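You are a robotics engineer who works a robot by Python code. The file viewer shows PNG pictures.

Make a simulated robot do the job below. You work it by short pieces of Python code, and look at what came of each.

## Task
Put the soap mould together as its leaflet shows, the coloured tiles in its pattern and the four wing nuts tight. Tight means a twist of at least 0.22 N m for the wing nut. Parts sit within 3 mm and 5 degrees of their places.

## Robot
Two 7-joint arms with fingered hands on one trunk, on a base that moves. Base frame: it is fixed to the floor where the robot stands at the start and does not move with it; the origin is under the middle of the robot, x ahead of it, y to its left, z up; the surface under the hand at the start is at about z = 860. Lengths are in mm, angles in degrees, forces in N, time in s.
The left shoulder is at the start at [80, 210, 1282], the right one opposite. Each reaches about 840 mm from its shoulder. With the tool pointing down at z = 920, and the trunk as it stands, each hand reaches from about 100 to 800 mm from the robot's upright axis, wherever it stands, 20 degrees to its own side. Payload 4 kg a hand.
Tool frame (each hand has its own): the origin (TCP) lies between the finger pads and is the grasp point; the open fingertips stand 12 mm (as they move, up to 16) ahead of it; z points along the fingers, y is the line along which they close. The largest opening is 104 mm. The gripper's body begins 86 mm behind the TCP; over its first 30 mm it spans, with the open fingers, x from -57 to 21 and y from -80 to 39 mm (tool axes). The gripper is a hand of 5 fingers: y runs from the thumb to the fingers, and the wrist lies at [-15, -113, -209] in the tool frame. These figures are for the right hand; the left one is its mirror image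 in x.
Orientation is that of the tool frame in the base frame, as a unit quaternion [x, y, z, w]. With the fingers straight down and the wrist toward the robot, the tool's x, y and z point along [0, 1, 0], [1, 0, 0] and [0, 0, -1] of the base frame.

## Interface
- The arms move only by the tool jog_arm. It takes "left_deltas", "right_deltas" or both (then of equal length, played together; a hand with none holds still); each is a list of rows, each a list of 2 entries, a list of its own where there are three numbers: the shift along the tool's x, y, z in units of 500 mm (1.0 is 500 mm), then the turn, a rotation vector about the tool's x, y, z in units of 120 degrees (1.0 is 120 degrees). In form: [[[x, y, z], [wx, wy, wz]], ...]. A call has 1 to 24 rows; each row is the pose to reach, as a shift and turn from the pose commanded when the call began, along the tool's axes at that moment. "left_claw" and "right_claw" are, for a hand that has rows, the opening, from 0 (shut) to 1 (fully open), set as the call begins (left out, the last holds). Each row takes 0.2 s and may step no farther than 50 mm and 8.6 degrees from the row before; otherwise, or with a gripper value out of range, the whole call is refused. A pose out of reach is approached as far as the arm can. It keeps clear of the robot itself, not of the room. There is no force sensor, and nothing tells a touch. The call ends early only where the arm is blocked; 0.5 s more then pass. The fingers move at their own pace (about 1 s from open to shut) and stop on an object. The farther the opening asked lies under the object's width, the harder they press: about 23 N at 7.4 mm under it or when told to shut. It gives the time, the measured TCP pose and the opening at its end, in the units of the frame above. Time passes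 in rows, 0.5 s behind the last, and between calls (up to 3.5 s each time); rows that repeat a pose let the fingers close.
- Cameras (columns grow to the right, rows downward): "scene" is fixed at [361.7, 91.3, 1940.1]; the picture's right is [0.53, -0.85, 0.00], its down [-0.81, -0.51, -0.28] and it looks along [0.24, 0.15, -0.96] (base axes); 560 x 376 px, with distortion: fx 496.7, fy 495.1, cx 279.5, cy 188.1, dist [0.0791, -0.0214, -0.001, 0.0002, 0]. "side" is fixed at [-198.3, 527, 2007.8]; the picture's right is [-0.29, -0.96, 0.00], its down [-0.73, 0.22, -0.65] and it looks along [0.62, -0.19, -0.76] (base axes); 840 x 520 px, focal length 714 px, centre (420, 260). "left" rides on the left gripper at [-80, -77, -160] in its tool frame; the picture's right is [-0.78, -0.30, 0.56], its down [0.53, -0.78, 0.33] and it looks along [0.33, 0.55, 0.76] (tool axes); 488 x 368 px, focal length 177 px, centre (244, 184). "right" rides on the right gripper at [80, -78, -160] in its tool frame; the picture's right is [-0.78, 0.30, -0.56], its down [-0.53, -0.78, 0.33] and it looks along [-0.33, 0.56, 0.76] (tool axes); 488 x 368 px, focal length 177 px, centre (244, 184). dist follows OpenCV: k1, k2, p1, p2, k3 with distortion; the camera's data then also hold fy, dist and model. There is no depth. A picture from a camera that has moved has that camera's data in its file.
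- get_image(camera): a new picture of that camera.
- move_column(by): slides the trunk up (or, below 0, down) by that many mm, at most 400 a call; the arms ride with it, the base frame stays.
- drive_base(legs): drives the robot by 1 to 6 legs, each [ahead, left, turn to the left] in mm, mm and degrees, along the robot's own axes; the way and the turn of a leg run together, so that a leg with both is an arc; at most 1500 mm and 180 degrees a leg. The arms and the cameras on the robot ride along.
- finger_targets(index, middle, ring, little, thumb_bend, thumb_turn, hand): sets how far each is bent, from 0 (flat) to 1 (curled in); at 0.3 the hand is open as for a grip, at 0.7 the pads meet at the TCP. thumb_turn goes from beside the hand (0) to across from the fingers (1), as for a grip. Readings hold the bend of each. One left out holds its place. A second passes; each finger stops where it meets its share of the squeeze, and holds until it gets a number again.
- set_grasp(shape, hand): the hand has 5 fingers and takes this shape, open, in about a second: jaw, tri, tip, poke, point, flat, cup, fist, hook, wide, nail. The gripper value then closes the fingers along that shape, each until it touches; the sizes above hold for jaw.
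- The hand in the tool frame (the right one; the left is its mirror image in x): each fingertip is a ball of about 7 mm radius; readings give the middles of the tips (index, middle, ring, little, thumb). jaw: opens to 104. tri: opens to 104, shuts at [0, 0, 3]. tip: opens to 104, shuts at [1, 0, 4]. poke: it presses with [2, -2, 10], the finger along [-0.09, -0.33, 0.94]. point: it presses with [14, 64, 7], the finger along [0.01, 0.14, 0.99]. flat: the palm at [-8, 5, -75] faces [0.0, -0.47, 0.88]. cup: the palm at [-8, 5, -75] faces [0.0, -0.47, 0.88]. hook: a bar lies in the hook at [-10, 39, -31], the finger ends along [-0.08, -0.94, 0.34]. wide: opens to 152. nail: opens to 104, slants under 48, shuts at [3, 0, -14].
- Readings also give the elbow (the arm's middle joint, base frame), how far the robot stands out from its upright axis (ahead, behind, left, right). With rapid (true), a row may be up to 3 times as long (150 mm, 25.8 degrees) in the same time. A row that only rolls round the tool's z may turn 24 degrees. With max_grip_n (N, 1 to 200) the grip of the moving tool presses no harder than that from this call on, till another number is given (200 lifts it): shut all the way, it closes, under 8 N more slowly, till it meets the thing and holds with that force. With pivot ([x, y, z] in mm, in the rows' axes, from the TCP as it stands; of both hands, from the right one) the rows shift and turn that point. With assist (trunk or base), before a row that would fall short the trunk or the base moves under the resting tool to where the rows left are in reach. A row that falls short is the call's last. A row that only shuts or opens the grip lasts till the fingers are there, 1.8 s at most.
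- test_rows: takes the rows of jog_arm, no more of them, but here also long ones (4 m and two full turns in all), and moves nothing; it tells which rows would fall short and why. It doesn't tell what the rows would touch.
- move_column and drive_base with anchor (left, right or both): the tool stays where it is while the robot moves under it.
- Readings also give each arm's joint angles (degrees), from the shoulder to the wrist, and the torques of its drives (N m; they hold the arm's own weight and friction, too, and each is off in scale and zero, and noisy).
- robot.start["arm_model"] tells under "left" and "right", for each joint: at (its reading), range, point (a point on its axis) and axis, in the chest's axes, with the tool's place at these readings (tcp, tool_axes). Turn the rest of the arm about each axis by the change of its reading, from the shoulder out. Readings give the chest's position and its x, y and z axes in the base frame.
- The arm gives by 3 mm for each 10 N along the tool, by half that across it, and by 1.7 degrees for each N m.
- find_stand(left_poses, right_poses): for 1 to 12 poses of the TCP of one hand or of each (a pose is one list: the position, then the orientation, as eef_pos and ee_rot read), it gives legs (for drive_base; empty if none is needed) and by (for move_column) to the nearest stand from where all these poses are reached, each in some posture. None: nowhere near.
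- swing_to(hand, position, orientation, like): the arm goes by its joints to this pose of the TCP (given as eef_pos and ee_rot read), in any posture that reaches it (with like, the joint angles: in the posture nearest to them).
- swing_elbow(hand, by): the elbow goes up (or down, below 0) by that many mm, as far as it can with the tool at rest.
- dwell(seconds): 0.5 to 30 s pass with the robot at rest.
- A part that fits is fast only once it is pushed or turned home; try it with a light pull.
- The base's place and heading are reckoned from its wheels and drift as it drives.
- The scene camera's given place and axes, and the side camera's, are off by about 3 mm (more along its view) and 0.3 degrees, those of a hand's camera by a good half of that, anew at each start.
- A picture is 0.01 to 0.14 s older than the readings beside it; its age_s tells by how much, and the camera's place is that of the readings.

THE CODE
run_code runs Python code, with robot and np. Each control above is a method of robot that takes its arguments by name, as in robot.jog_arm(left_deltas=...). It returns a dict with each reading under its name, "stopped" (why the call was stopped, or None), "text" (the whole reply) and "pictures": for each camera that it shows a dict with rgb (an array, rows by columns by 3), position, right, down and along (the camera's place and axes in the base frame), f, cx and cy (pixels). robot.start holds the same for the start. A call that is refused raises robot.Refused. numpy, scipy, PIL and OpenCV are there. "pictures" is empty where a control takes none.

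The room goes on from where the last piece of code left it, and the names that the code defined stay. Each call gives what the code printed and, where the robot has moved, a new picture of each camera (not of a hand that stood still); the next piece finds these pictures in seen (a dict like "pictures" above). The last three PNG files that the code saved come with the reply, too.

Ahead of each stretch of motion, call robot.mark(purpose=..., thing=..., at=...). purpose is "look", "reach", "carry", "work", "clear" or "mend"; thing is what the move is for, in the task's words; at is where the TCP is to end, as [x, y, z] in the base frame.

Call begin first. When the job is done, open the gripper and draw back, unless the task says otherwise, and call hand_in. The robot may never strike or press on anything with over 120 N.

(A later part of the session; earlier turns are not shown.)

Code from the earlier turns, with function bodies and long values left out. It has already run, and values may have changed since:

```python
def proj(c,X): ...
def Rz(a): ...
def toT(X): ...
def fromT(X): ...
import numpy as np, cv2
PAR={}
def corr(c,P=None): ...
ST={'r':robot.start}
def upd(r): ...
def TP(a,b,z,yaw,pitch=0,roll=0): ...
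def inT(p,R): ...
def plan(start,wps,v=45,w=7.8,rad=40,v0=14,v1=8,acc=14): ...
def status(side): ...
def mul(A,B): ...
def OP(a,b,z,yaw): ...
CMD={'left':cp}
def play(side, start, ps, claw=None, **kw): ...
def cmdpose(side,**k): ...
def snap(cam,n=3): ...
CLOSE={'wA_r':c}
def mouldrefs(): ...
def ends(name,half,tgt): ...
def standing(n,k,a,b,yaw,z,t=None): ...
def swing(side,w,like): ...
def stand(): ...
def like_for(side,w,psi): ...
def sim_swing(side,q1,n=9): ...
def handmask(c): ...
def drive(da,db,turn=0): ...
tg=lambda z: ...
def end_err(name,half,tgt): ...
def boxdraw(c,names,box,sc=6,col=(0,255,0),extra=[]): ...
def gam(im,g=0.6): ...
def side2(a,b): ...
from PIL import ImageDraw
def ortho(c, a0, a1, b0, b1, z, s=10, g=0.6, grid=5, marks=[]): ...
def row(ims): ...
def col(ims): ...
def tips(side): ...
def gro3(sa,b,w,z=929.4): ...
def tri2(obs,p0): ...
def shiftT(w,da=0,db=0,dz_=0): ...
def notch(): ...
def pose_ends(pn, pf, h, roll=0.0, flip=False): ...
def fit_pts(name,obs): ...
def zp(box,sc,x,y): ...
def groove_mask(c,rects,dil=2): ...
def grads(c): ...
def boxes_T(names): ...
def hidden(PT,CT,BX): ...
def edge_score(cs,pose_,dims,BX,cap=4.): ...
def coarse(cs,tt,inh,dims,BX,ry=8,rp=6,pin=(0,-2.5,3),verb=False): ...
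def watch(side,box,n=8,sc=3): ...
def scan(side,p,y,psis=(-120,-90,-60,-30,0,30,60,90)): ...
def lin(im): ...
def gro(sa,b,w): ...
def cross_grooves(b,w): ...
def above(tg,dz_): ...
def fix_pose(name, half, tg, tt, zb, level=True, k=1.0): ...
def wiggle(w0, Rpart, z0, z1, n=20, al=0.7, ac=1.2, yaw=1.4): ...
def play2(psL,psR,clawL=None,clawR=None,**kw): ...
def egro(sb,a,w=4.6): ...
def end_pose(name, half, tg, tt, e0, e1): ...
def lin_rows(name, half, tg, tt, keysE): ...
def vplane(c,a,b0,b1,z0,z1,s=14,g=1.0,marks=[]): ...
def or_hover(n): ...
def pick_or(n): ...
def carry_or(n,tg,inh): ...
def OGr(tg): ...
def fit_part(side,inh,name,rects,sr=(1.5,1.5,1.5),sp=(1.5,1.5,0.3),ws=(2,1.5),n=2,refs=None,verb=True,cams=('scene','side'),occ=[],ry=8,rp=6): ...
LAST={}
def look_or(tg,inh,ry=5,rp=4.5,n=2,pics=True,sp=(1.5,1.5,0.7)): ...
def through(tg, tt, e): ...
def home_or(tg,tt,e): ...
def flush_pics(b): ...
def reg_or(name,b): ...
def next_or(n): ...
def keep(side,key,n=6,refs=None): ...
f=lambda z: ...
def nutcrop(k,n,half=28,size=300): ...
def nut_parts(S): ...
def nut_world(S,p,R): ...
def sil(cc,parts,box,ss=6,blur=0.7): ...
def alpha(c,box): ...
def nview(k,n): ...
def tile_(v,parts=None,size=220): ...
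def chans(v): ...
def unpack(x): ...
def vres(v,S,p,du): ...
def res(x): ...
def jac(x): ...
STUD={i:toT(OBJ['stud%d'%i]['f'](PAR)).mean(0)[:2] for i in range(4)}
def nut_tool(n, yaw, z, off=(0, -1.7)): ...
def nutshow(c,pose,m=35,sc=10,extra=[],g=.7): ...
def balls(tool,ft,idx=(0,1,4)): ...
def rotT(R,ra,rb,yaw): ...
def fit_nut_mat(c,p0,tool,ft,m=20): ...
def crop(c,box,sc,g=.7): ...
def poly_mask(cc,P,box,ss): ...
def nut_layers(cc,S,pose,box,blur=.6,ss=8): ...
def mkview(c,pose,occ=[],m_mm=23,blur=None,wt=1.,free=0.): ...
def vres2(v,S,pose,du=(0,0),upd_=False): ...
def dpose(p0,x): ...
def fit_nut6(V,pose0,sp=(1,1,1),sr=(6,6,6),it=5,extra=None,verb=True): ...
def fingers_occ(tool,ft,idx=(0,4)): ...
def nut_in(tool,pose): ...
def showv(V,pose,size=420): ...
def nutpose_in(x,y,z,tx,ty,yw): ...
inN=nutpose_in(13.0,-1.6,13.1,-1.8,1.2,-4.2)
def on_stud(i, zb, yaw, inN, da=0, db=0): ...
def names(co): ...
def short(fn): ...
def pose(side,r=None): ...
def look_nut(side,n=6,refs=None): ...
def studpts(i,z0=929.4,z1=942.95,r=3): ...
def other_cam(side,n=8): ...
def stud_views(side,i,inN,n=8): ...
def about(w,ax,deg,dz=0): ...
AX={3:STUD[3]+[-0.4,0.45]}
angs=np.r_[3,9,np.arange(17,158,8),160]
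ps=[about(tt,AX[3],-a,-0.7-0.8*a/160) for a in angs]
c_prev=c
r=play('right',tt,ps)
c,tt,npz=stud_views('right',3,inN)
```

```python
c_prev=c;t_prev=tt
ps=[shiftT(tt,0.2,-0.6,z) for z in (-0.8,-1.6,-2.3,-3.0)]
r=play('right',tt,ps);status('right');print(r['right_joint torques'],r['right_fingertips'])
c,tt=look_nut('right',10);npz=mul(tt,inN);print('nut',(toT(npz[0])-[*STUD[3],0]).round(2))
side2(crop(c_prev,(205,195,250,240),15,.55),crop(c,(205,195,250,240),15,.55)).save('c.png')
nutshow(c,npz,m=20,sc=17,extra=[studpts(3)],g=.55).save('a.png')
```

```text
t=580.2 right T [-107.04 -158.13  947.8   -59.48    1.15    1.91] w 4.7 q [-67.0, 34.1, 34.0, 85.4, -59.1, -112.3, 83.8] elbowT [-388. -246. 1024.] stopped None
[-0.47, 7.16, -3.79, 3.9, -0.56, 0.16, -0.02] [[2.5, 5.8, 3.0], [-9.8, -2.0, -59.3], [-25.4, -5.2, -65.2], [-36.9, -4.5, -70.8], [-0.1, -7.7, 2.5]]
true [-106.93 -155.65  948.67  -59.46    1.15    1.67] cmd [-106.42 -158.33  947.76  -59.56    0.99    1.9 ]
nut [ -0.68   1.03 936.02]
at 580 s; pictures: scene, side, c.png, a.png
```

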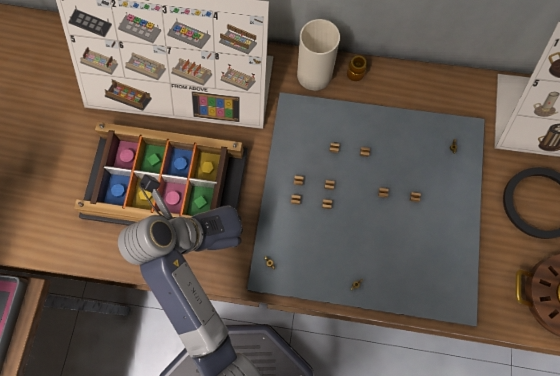

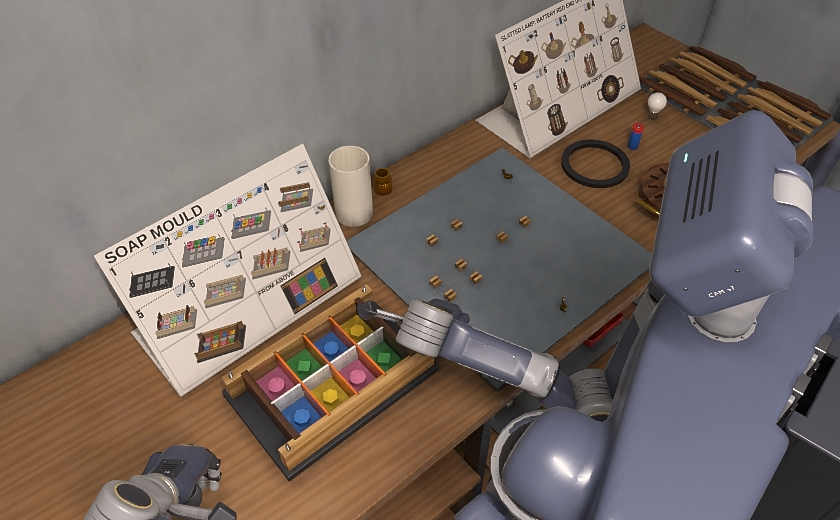

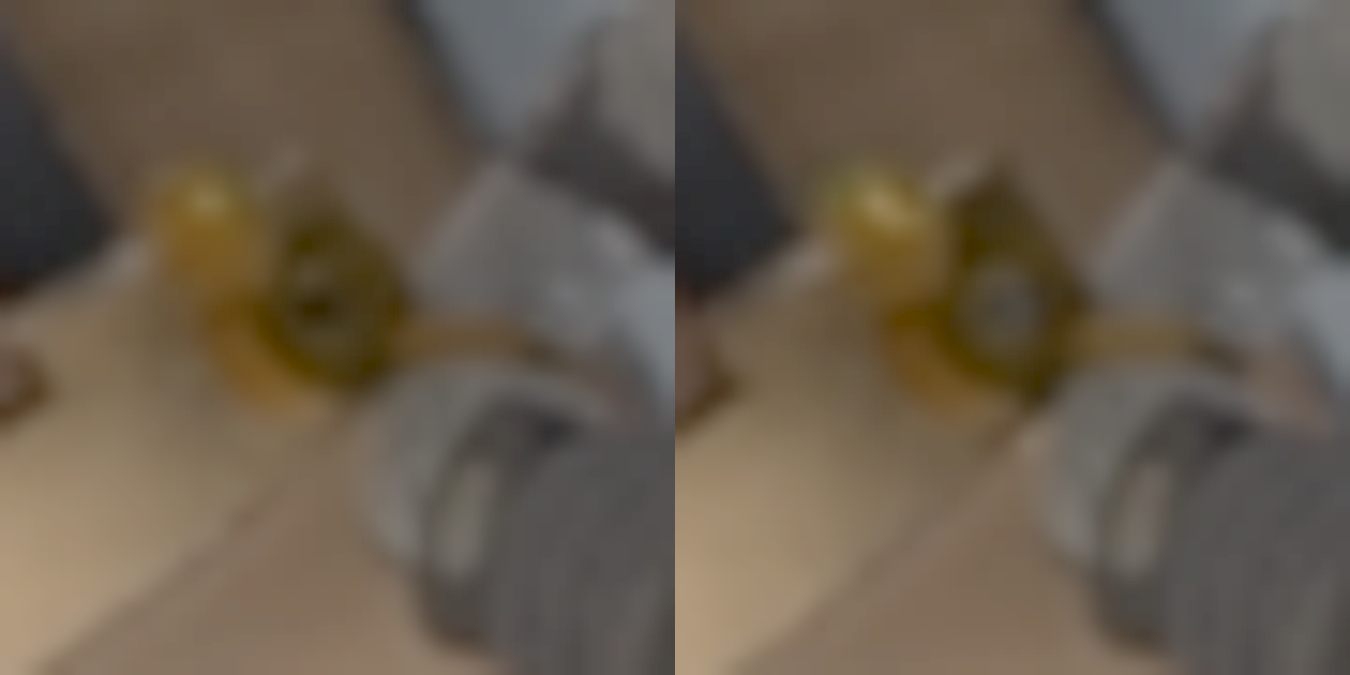

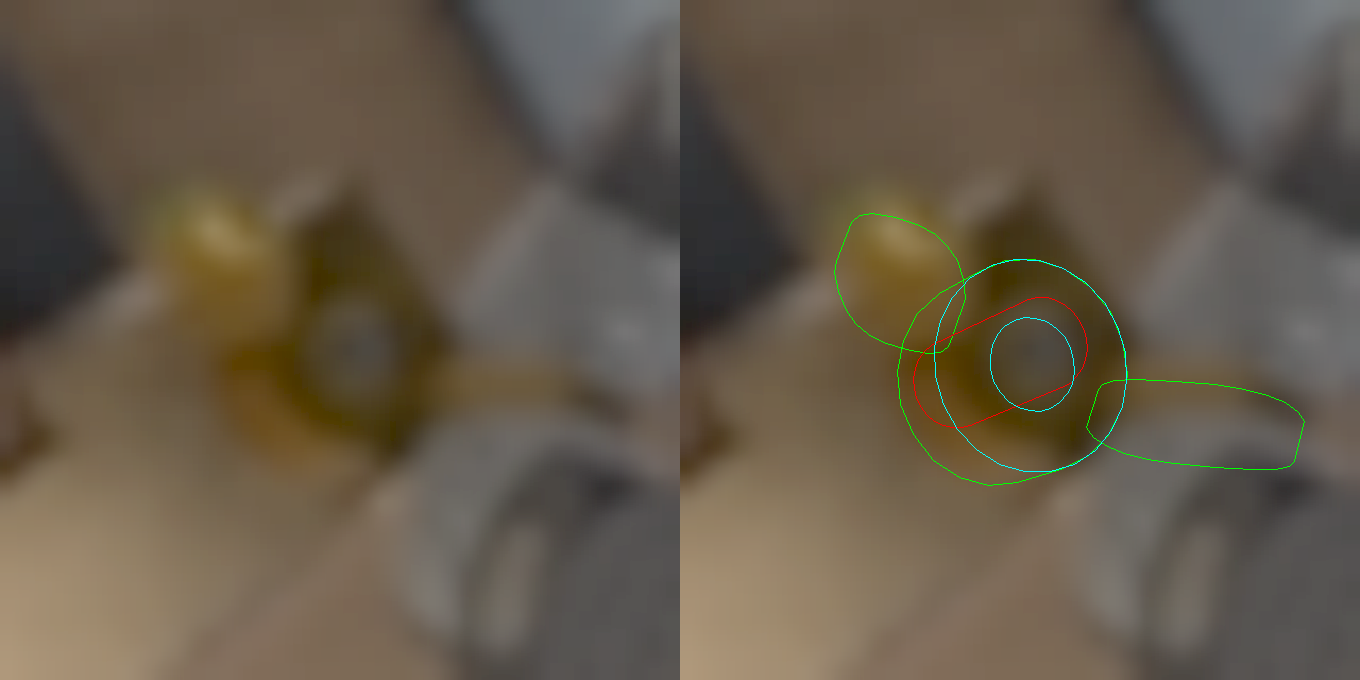

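```python
c_prev=c;t_prev=tt
AX[3]=STUD[3]+[-0.4,0.45]
angs=np.r_[4,np.arange(12,158,8.3),160];ps=[about(tt,AX[3],a,-3.5*min(1,a/150)) for a in angs];print(len(ps))
ps=[shiftT(p_,0.0,0.0,0) for p_ in ps]
robot.mark(purpose='work',thing='wing nut',at=[float(x) for x in ps[-1][0]])
r=play('right',tt,ps);status('right');print(r['right_joint torques'])
c,tt,npz=stud_views('right',3,inN)
```

```text
20
t=584.6 right T [ -77.72 -149.62  942.3   100.23   -1.16   -1.02] w 0.0 q [-31.4, 33.9, 30.8, 83.9, 21.1, -110.7, -77.2] elbowT [-310. -289. 1023.] stopped None
[-4.31, 7.91, -4.33, 3.2, 2.76, -1.68, 0.21]
true [ -78.02 -147.99  945.69  100.13   -1.53   -0.88] cmd [ -82.58 -146.99  944.26  100.44   -1.81   -0.95]
nut [  4.73  -3.72 932.99] [2.0, 0.2, 3.5] [-0.2, -10.7, 5.0]
at 590 s; pictures: scene, right, side, a.png, b.png, c.png
```

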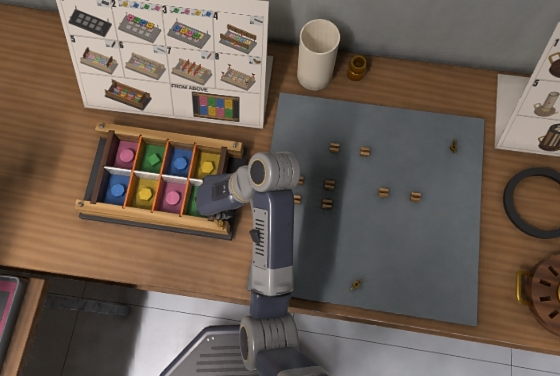

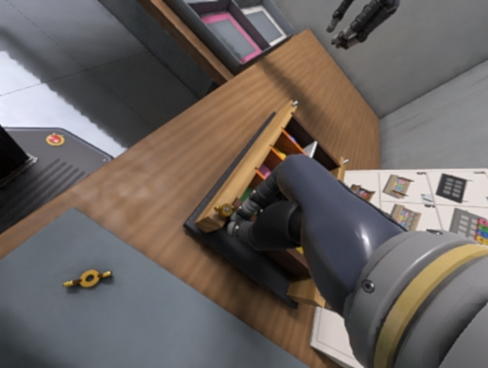

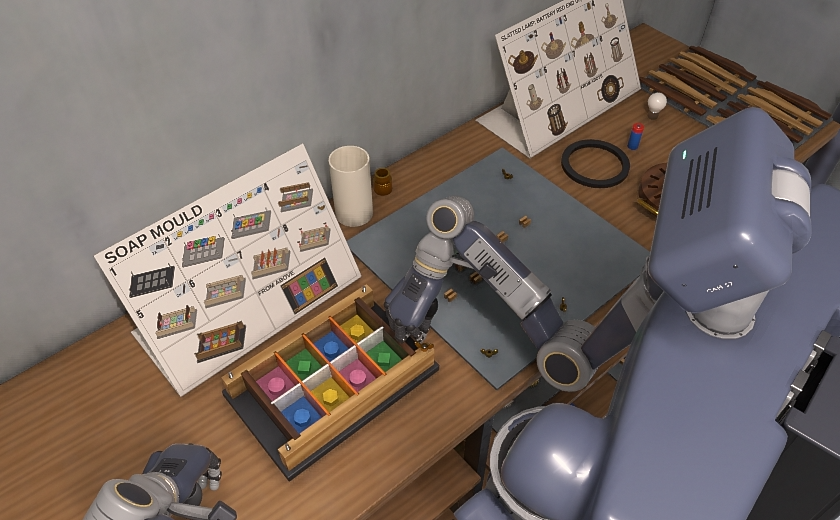

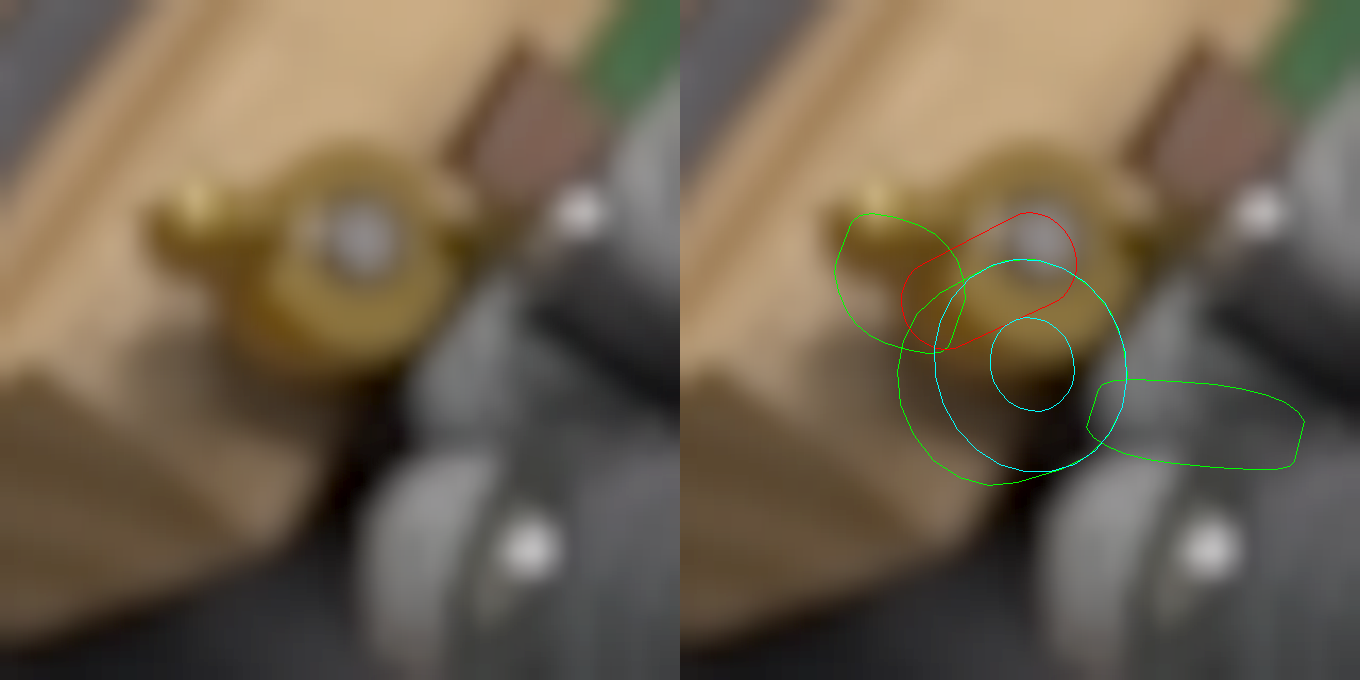

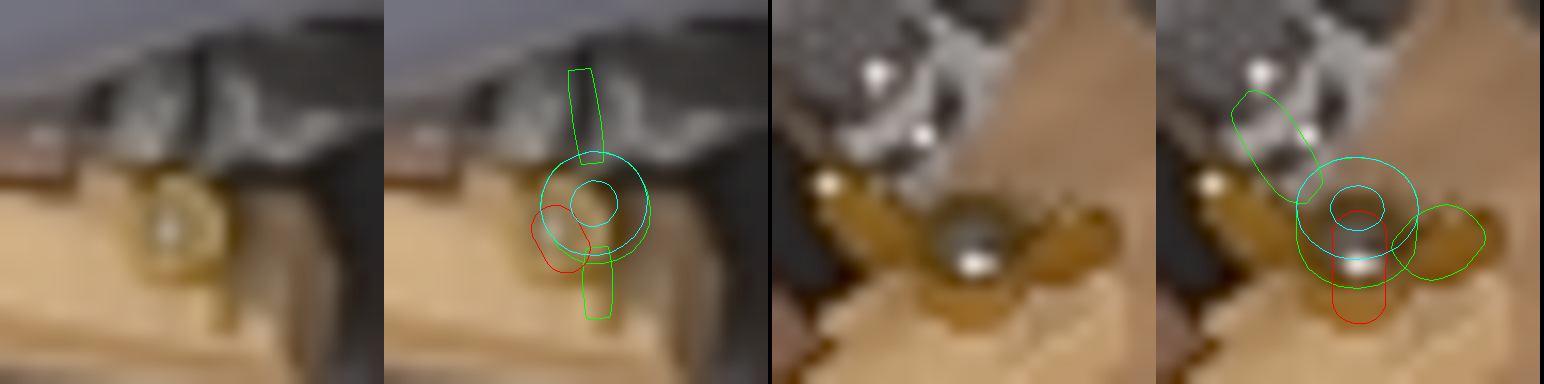

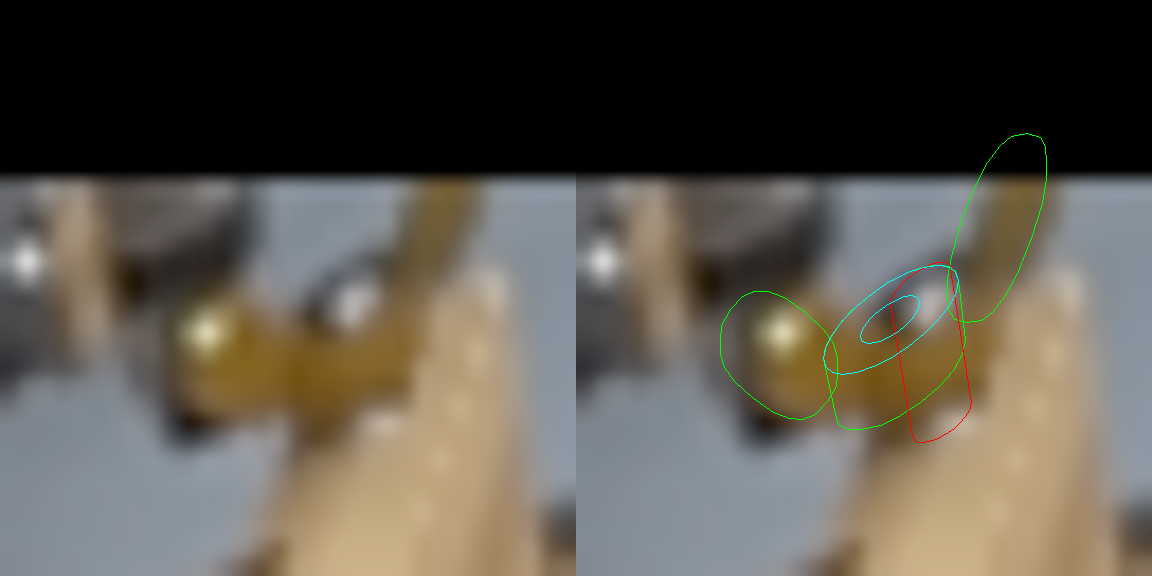

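```python
print(r['text']);r=upd(robot.dwell(seconds=0.5));status('right');print(r['right_joint torques'],r['right_fingertips'],inT(*CMD['right']),inT(*cmdpose('right')[0]))
s=snap('scene',4);d=snap('side',4);c=snap('right',4)
side2(crop(s,(170,130,330,290),5,.8),crop(d,(370,190,570,390),4,.8)).save('a.png');crop(c,(180,160,320,300),7,.6).save('b.png')
```

```text
time: 584.6
left_eef_pos: [277.1, 697.2, 1028.8]
left_ee_rot: [0.827, 0.563, -0.001, 0.0]
left_grip_width: 27.2
left_shape: tri
left_bend: [0.61, 0.6, 0.95, 0.96, 0.6, 1.0]
left_fingertips: [[-8.3, 18.6, 3.6], [9.2, 20.0, 3.0], [24.9, -6.1, -55.3], [36.0, -8.3, -61.0], [0.2, -20.8, 3.3]]
left_joint angles: [75.6, 70.5, -70.9, 72.1, 98.1, -83.7, -62.7]
left_joint torques: [0.55, 12.09, 4.78, 2.19, 0.73, 0.35, -0.06]
left_elbow: [-53.4, 565.4, 1176.2]
right_eef_pos: [498.3, 314.8, 942.3]
right_ee_rot: [-0.29, 0.957, -0.01, -0.009]
right_grip_width: 0.0
right_shape: tip
right_bend: [0.71, 0.93, 0.95, 0.96, 0.7, 1.0]
right_fingertips: [[2.0, 0.2, 3.5], [-9.0, -3.3, -47.9], [-25.0, -7.1, -55.9], [-35.8, -7.7, -62.0], [-0.2, -10.7, 5.0]]
right_joint angles: [-31.4, 33.9, 30.8, 83.9, 21.1, -110.7, -77.2]
right_joint torques: [-4.31, 7.91, -4.33, 3.2, 2.76, -1.68, 0.21]
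right_elbow: [336.8, 95.0, 1022.7]
right joints allow a turn about the tool's z of: [250.0, -130.0]
trunk travel left (down, up): [-656.0, 184.0]
robot x, y, heading: [99.9, 85.0, 33.3]
stands out: [546.0, 270.0, 570.0, 298.0]
chest position: [106.1, 89.6, 1281.0]
chest axes: [[0.8359, 0.5489, -0.0043], [-0.5489, 0.8359, -0.0003], [0.0034, 0.0026, 1.0]]
t=592.8 right T [ -78.15 -149.86  942.6   100.23   -1.61   -0.97] w 0.0 q [-31.2, 34.1, 30.8, 83.6, 21.2, -110.9, -77.2] elbowT [-307. -289. 1023.] stopped None
[-4.8, 7.21, -4.16, 2.94, 2.58, -1.47, 0.24] [[2.0, 0.2, 3.5], [-9.0, -3.3, -47.9], [-25.0, -7.1, -55.9], [-35.8, -7.7, -62.0], [-0.1, -11.3, 5.5]] [ -82.58 -146.99  944.26  100.44   -1.81   -0.95] [ -82.12 -147.29  944.43  100.39   -1.74   -0.91]
at 595 s; pictures: scene, side, a.png, b.png
```

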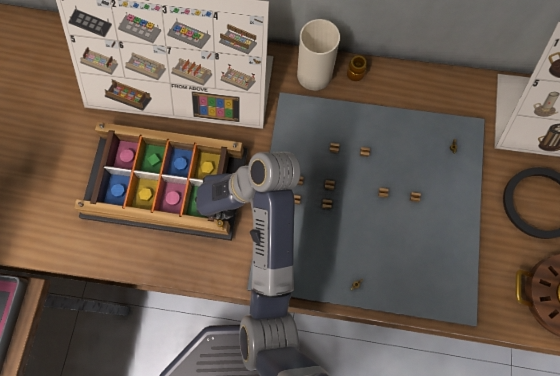

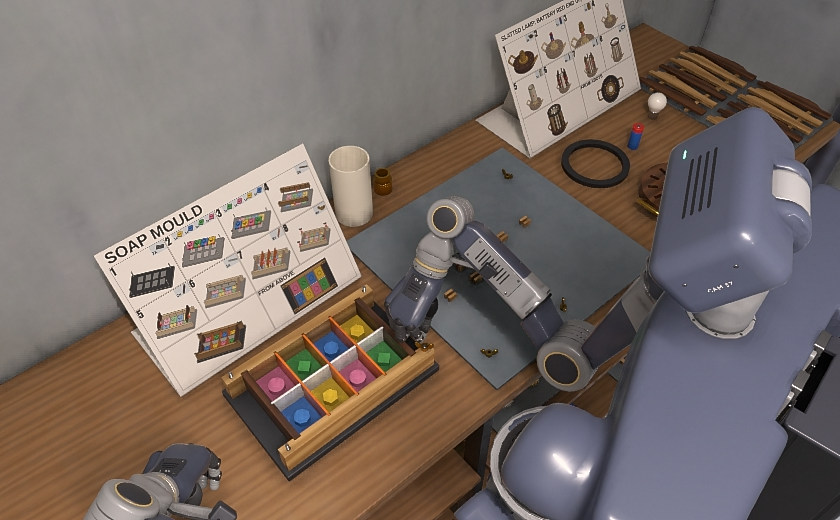

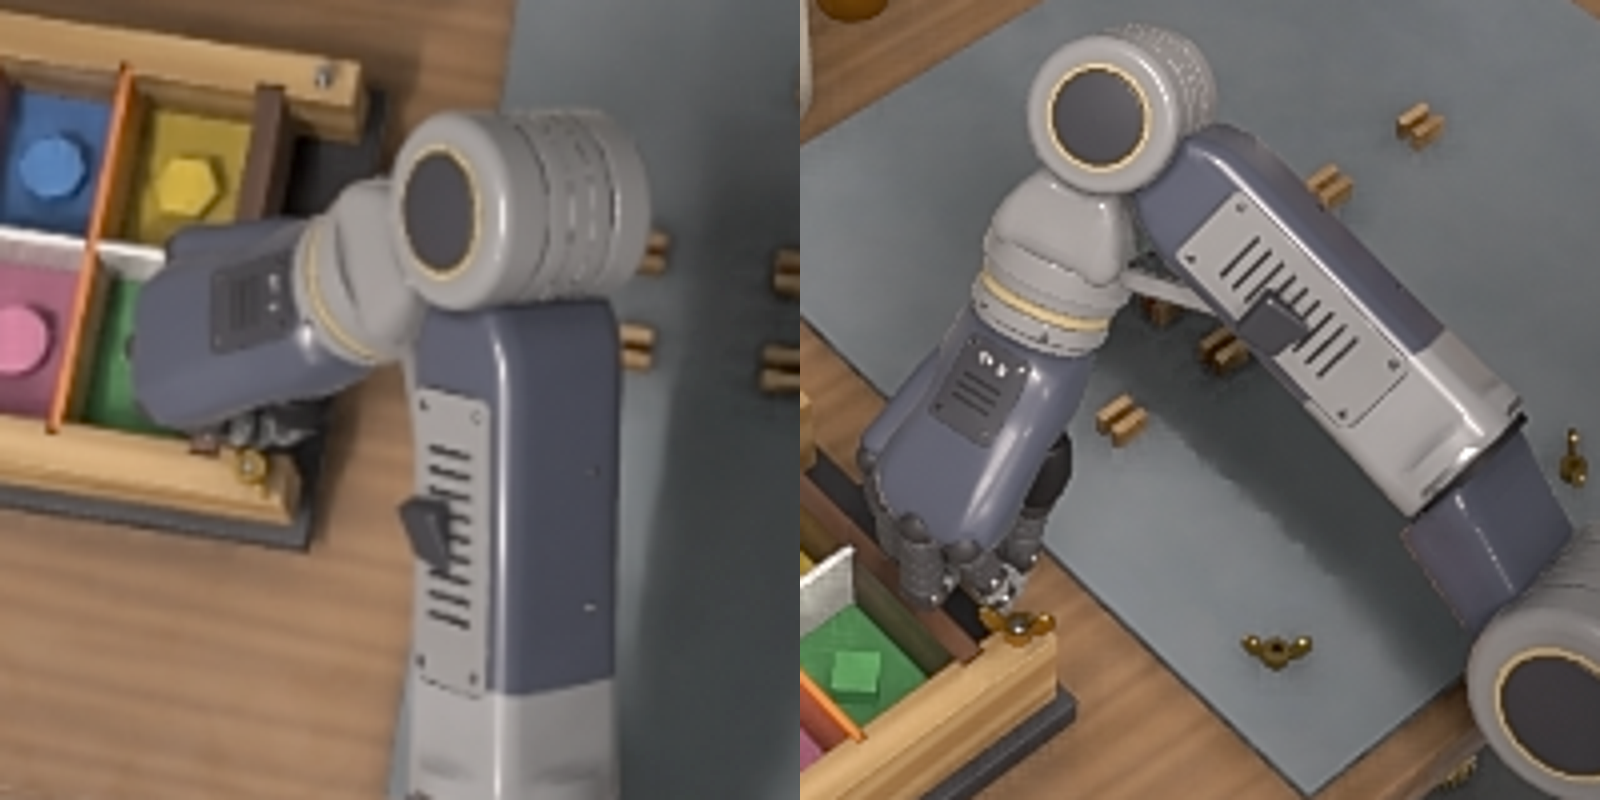

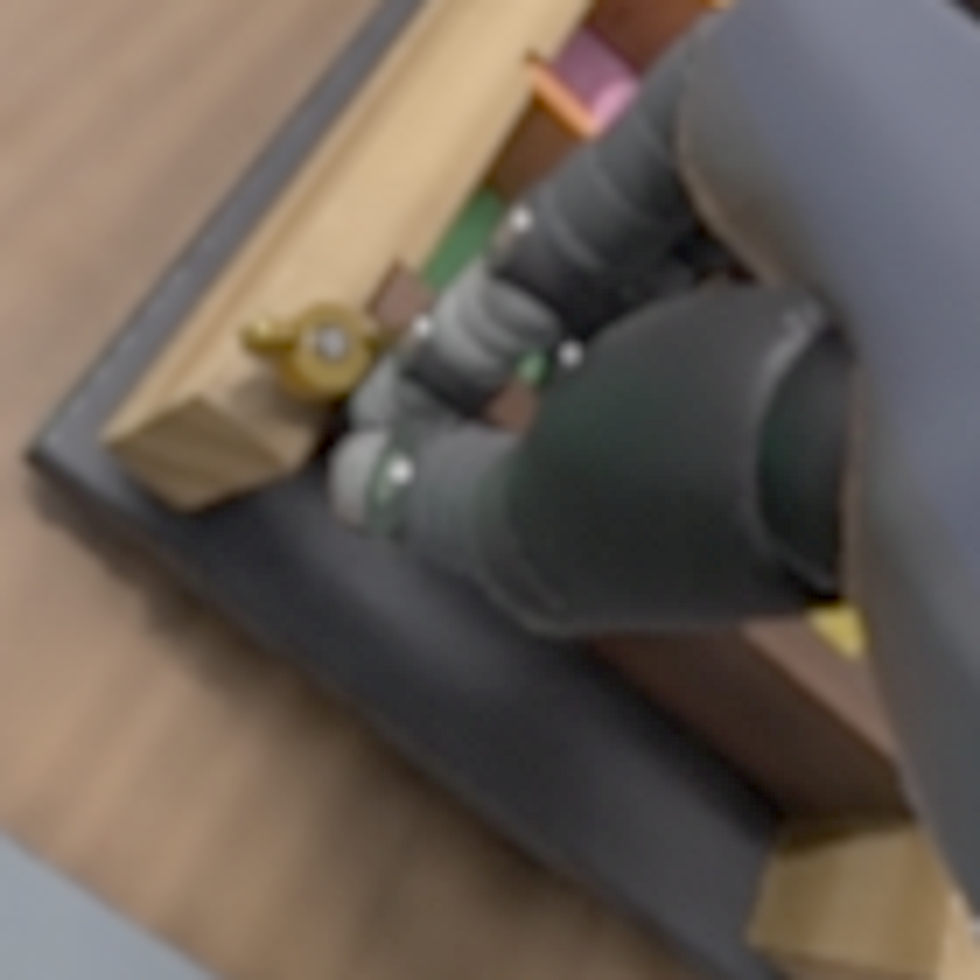

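```python
s0=CMD['right'];tgt=shiftT(s0,9,-1,28)
robot.mark(purpose='mend',thing='wing nut',at=[float(x) for x in tgt[0]])
r=play('right',s0,[shiftT(s0,5,-1,0),shiftT(s0,9,-2,2),shiftT(s0,9,-2,12),tgt]);status('right');print(r['right_joint torques'])
r=upd(robot.set_grasp(shape='poke',hand='right'));print(r['right_fingertips'],r['right_bend'])
r=upd(robot.swing_elbow(hand='right',by=70));status('right');print(r['right_joint torques'])
c,tt=look_nut('right',8)
def nut_on(i,zb,yaw): return OP(*AX[i],zb,yaw)
npz=nut_on(3,934,25)
nutshow(c,npz,m=20,sc=17,extra=[studpts(3)]).save('a.png');l=other_cam('left');F=[snap('scene',8),snap('side',8)]
row([nutshow(k,npz,m=12,sc=16,extra=[studpts(3)]) for k in F]).save('b.png');nutshow(l,npz,m=16,sc=18,extra=[studpts(3)]).save('c.png')
```

```text
t=596.4 right T [ -72.29 -148.16  970.9   100.48   -1.74   -1.07] w 0.0 q [-29.9, 37.9, 29.7, 83.5, 20.6, -114.5, -75.4] elbowT [-289. -278. 1037.] stopped None
[-0.63, 9.0, -2.54, 3.97, 0.82, 0.24, -0.01]
[[1.5, 5.2, 4.0], [-9.2, -4.4, -41.0], [-25.1, -6.5, -51.5], [-37.9, -8.3, -54.7], [9.5, 0.2, -40.2]] [0.68, 0.9, 0.93, 0.92, 1.0, 0.96]
t=600.7 right T [ -72.56 -148.04  970.5   100.34   -1.86   -1.17] w 0.0 q [29.7, 55.2, -69.5, 83.6, 79.7, -78.9, -46.5] elbowT [-191. -495. 1105.] stopped None
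[-0.29, 8.59, 3.08, 3.39, 0.82, 0.5, -0.05]
true [ -73.55 -146.3   973.1   100.22   -1.72   -1.04] cmd [ -73.58 -147.99  972.26  100.44   -1.81   -0.95]
at 601 s; pictures: scene, right, side, a.png, b.png, c.png
```

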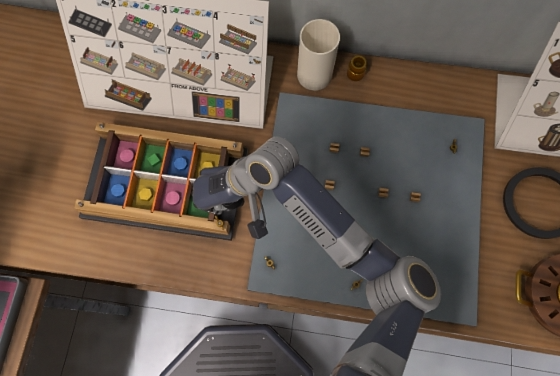

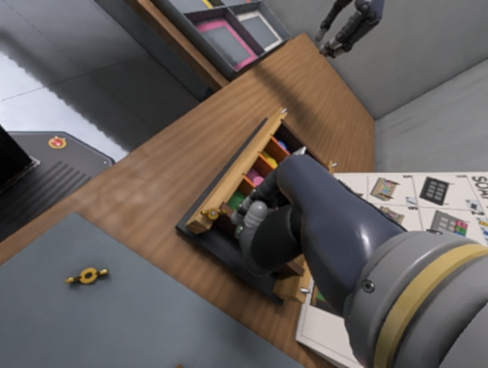

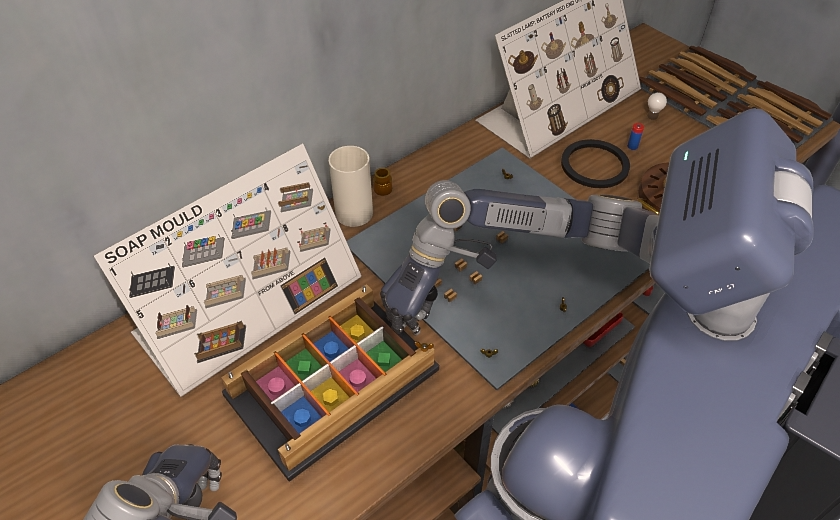

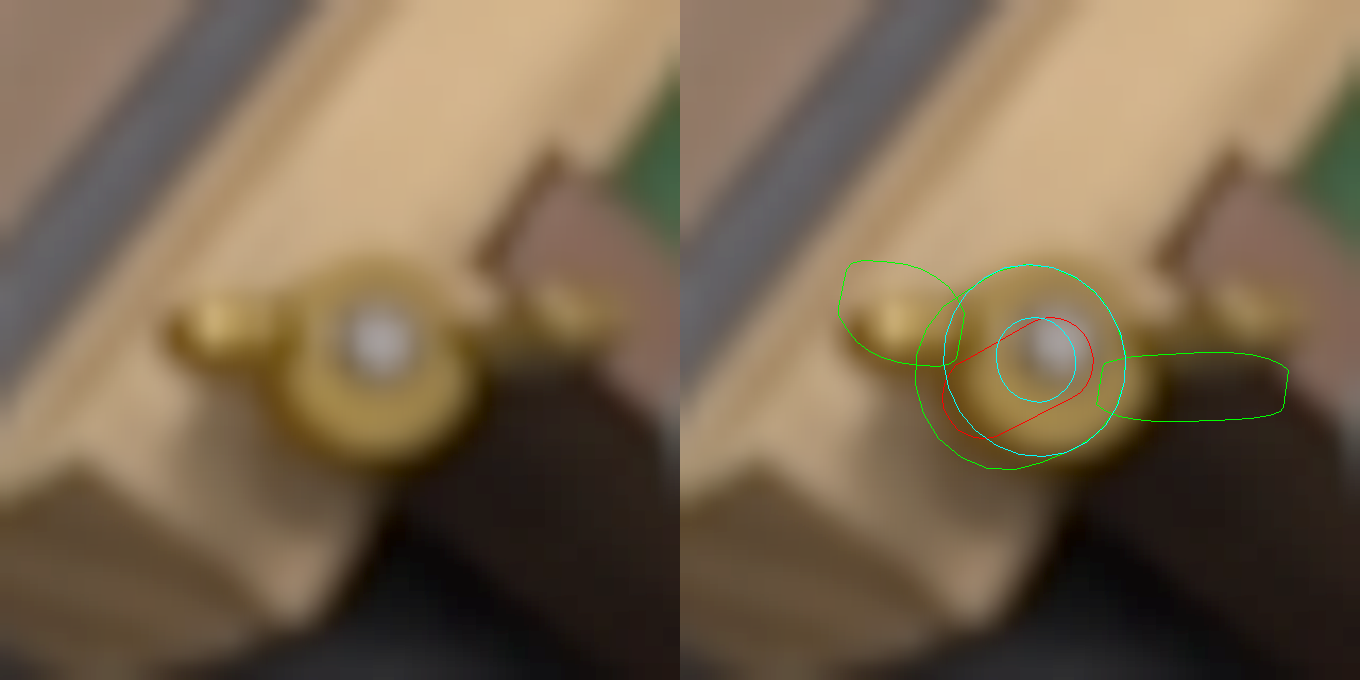

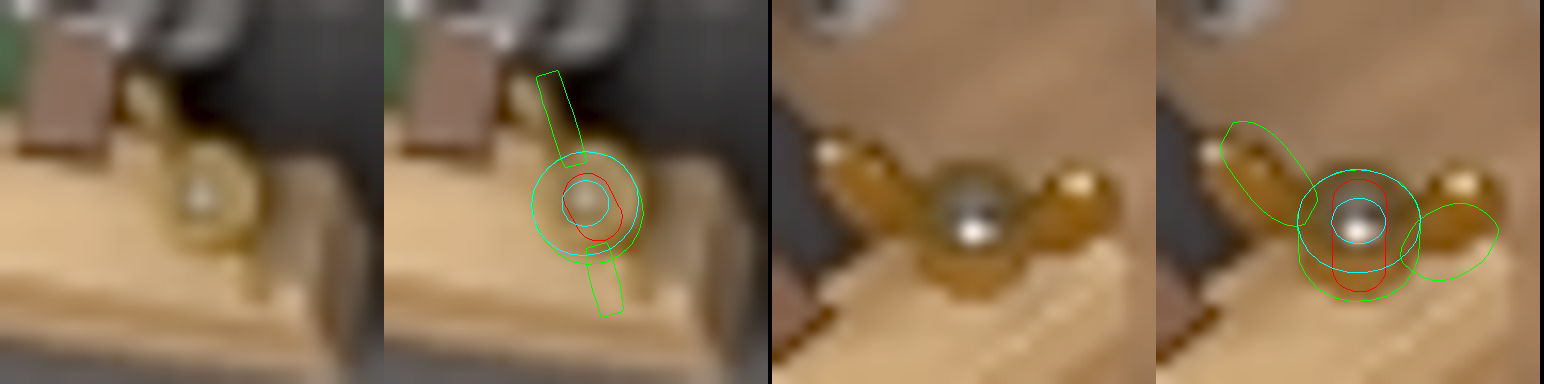

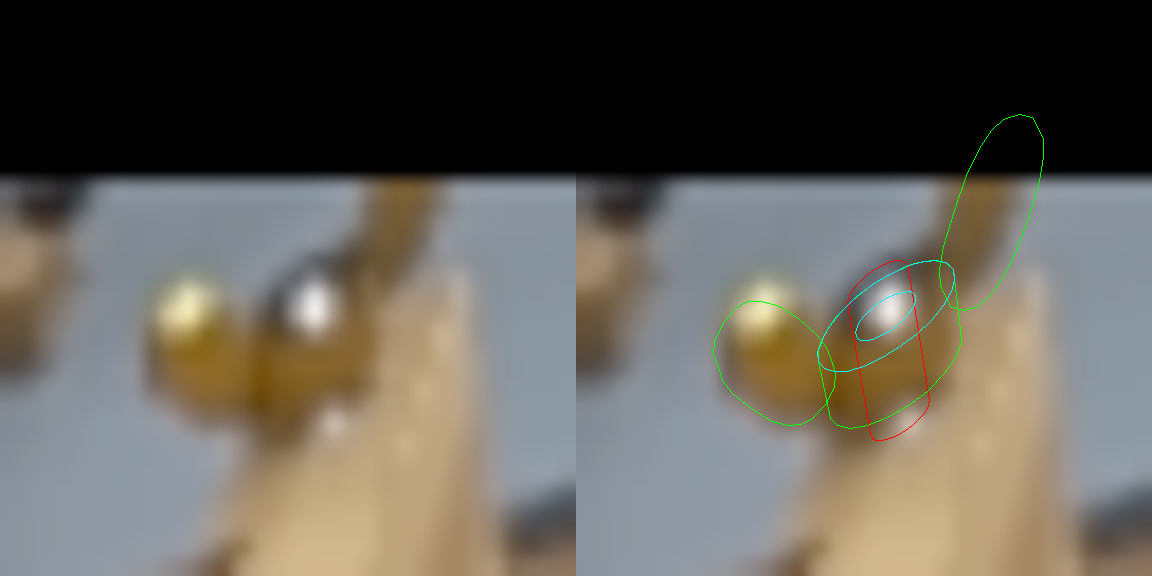

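```python
def peg_pose(side,i,az,zc,yaw,rho=15.0):
    R=TP(0,0,0,yaw)[1];tip=np.array(ST['r'][side+'_fingertips'][0])
    return (fromT(np.array([AX[i][0]+rho*np.cos(np.radians(az)),AX[i][1]+rho*np.sin(np.radians(az)),zc]))-R@tip,R)
def circle(side,i,az0,az1,z0,z1,yaw,step=30,rho=15.0):
    n=int(np.ceil(abs(az1-az0)/step));return [peg_pose(side,i,az0+(az1-az0)*k/n,z0+(z1-z0)*k/n,yaw,rho) for k in range(1,n+1)]
AX[3]=STUD[3]+[-0.3,0.2]
REF={'l':l,'s':F[0],'d':F[1],'c':c}
yaw=90;w0=peg_pose('right',3,112,944.6,yaw)
ps=plan(tt,[shiftT(w0,0,0,20),w0],v=12,v0=7,v1=5,acc=5,rad=8)+circle('right',3,112,77-360,944.6,943.8,yaw);print(len(ps))
robot.mark(purpose='work',thing='wing nut',at=[float(x) for x in ps[-1][0]])
r=play('right',tt,ps);status('right');print(r['right_joint torques'],r['right_fingertips'][0])
def nut_views(side,i,zb,yw,n=8):
    c,tt=look_nut(side,n);npz=nut_on(i,zb,yw);ex=[studpts(i)]+balls(tt,ST['r'][side+'_fingertips'],(0,));l=other_cam('left' if side=='right' else 'right',n);F=[snap('scene',n),snap('side',n)]
    nutshow(c,npz,m=22,sc=16,extra=ex).save('a.png');row([nutshow(k,npz,m=12,sc=16,extra=ex) for k in F]).save('b.png');nutshow(l,npz,m=16,sc=18,extra=ex).save('c.png');LAST.update(c=c,l=l,F=F);return c,tt
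c,tt=nut_views('right',3,933,42)
```

```text
20
t=605.2 right T [ -92.91 -135.16  946.     90.4     0.02    0.11] w 0.0 q [33.7, 48.1, -74.2, 91.6, 67.9, -71.7, -34.8] elbowT [-225. -501. 1077.] stopped None
[0.69, 7.99, 3.36, 3.04, -0.11, 1.05, -0.18] [1.7, 3.4, 4.4]
true [ -91.85 -134.03  947.08   90.11    0.22    0.03] cmd [ -90.56 -136.7   945.86   90.22   -0.1     0.1 ]
at 606 s; pictures: scene, right, side, a.png, b.png, c.png
```

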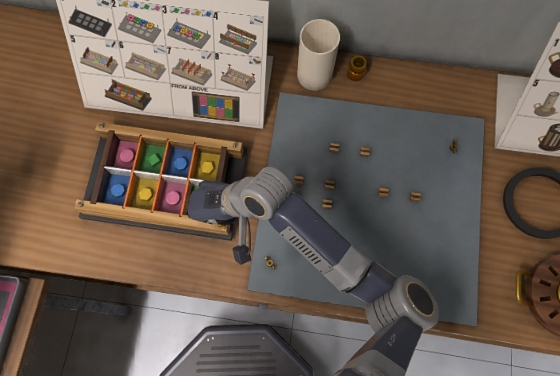

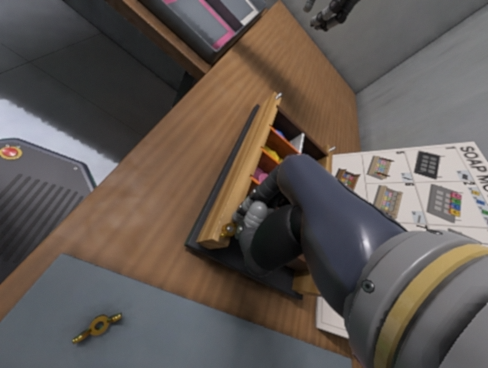

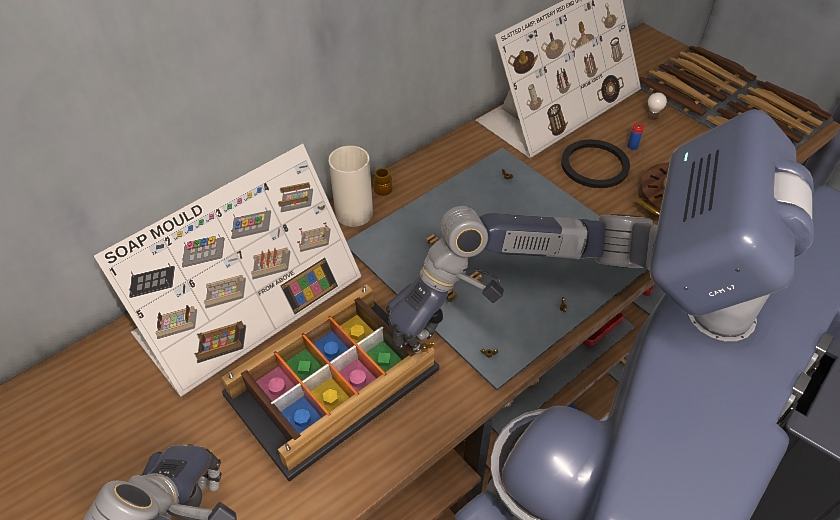

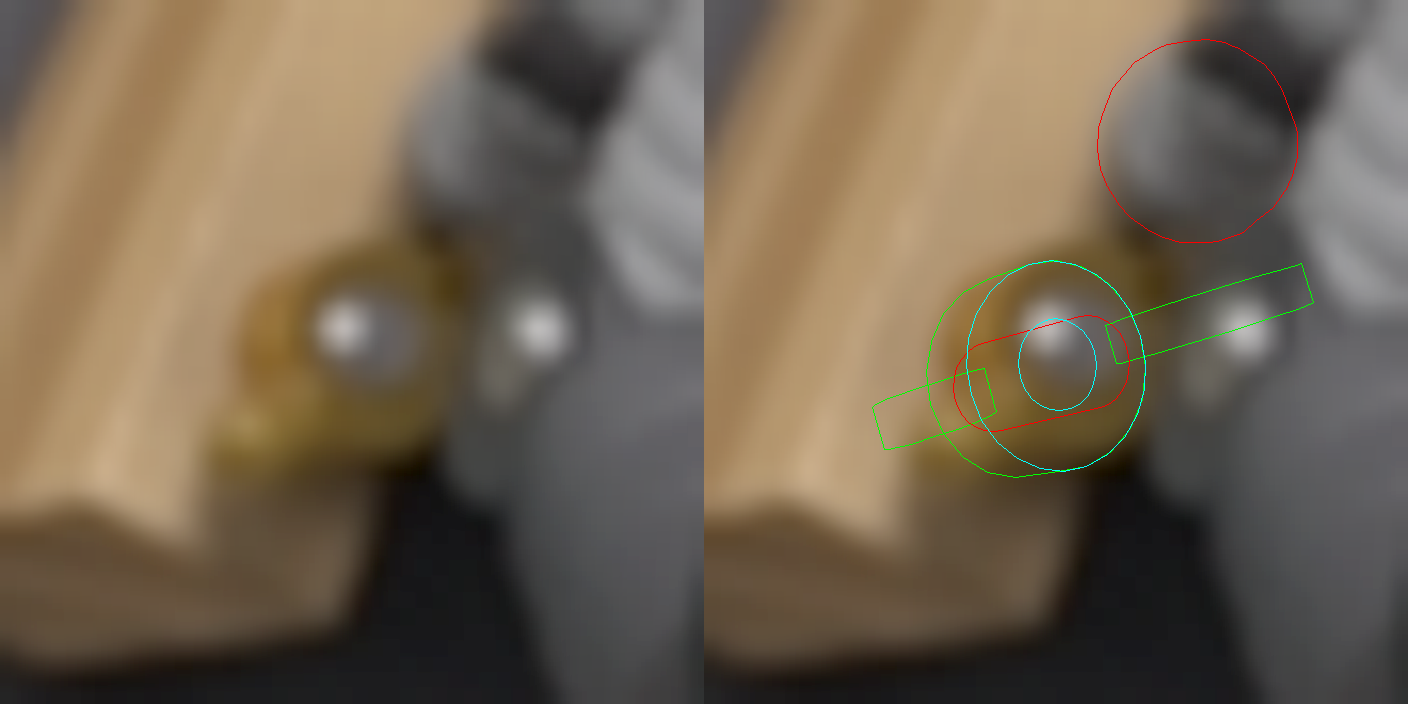

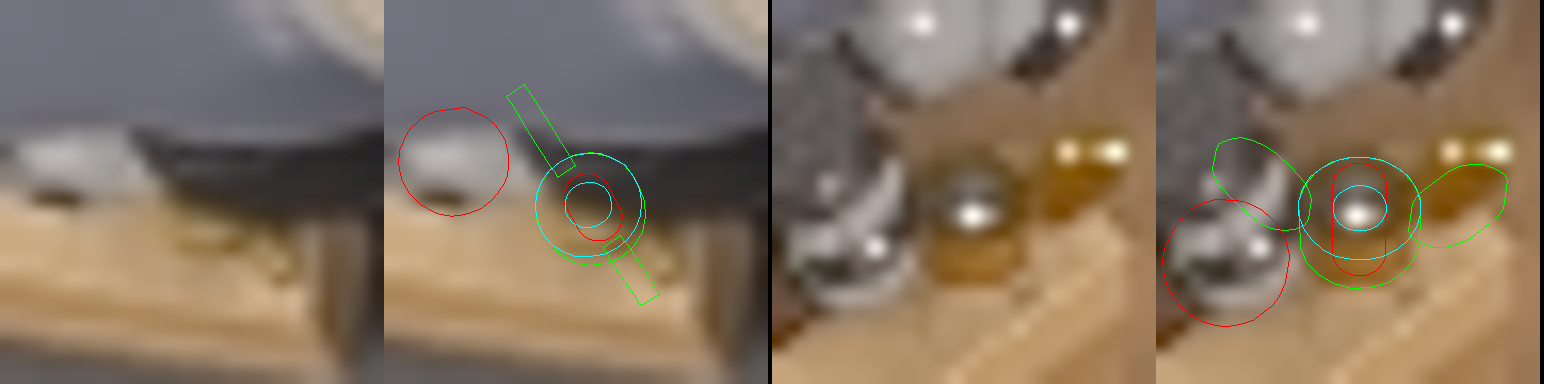

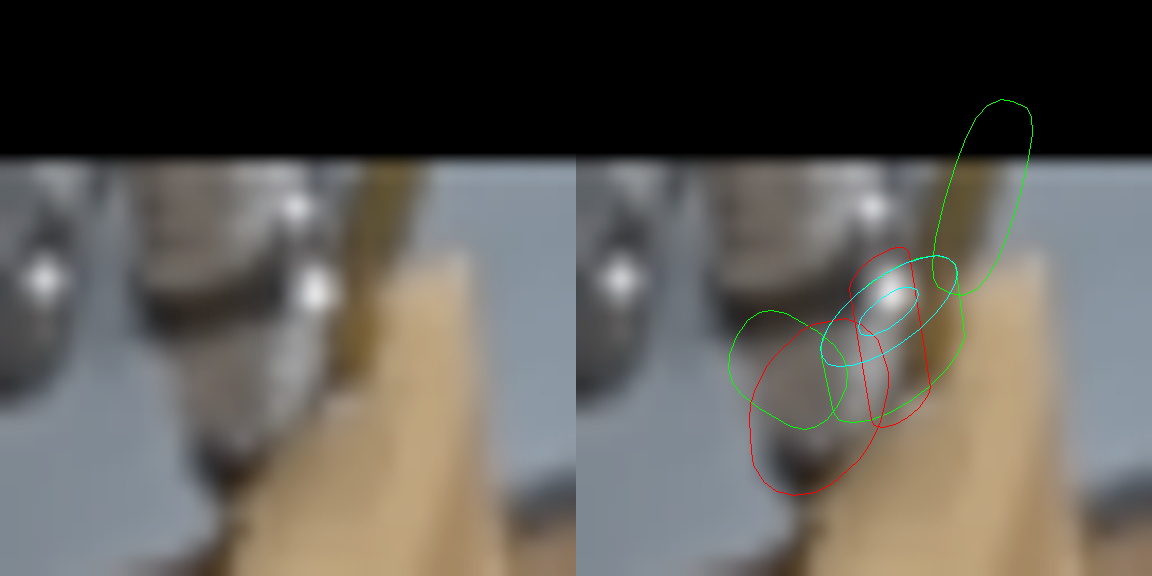

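```python
def samecrop(cs,P,m,sc,g=.7):
    u=proj(corr(cs[0],PAR),P)[0].astype(int);o=[]
    for c_ in cs:
        im=crop(c_,(u[0]-m,u[1]-m,u[0]+m,u[1]+m),sc,g);dr=ImageDraw.Draw(im)
        for k in range(0,2*m,2): dr.line([(0,k*sc),(8,k*sc)],fill=(255,255,0));dr.line([(im.width-8,k*sc),(im.width,k*sc)],fill=(255,255,0))
        o.append(im)
    return row(o)
Pc=fromT(np.array([*AX[3],938.]))
samecrop([CLOSE['sd_n3l'],REF['d'],LAST['F'][1]],Pc,11,24).save('a.png');samecrop([REF['l'],LAST['l']],Pc,12,26).save('b.png')
for k_,c_ in (('d',REF['d']),('l',REF['l'])):
    cc=corr(c_,PAR);print(k_,proj(cc,Pc)[0]-proj(cc,Pc+[0,0,-1.])[0])
```

```text
d [ 0.   -0.31]
l [-0.09 -0.54]
at 606 s; pictures: a.png, b.png
```

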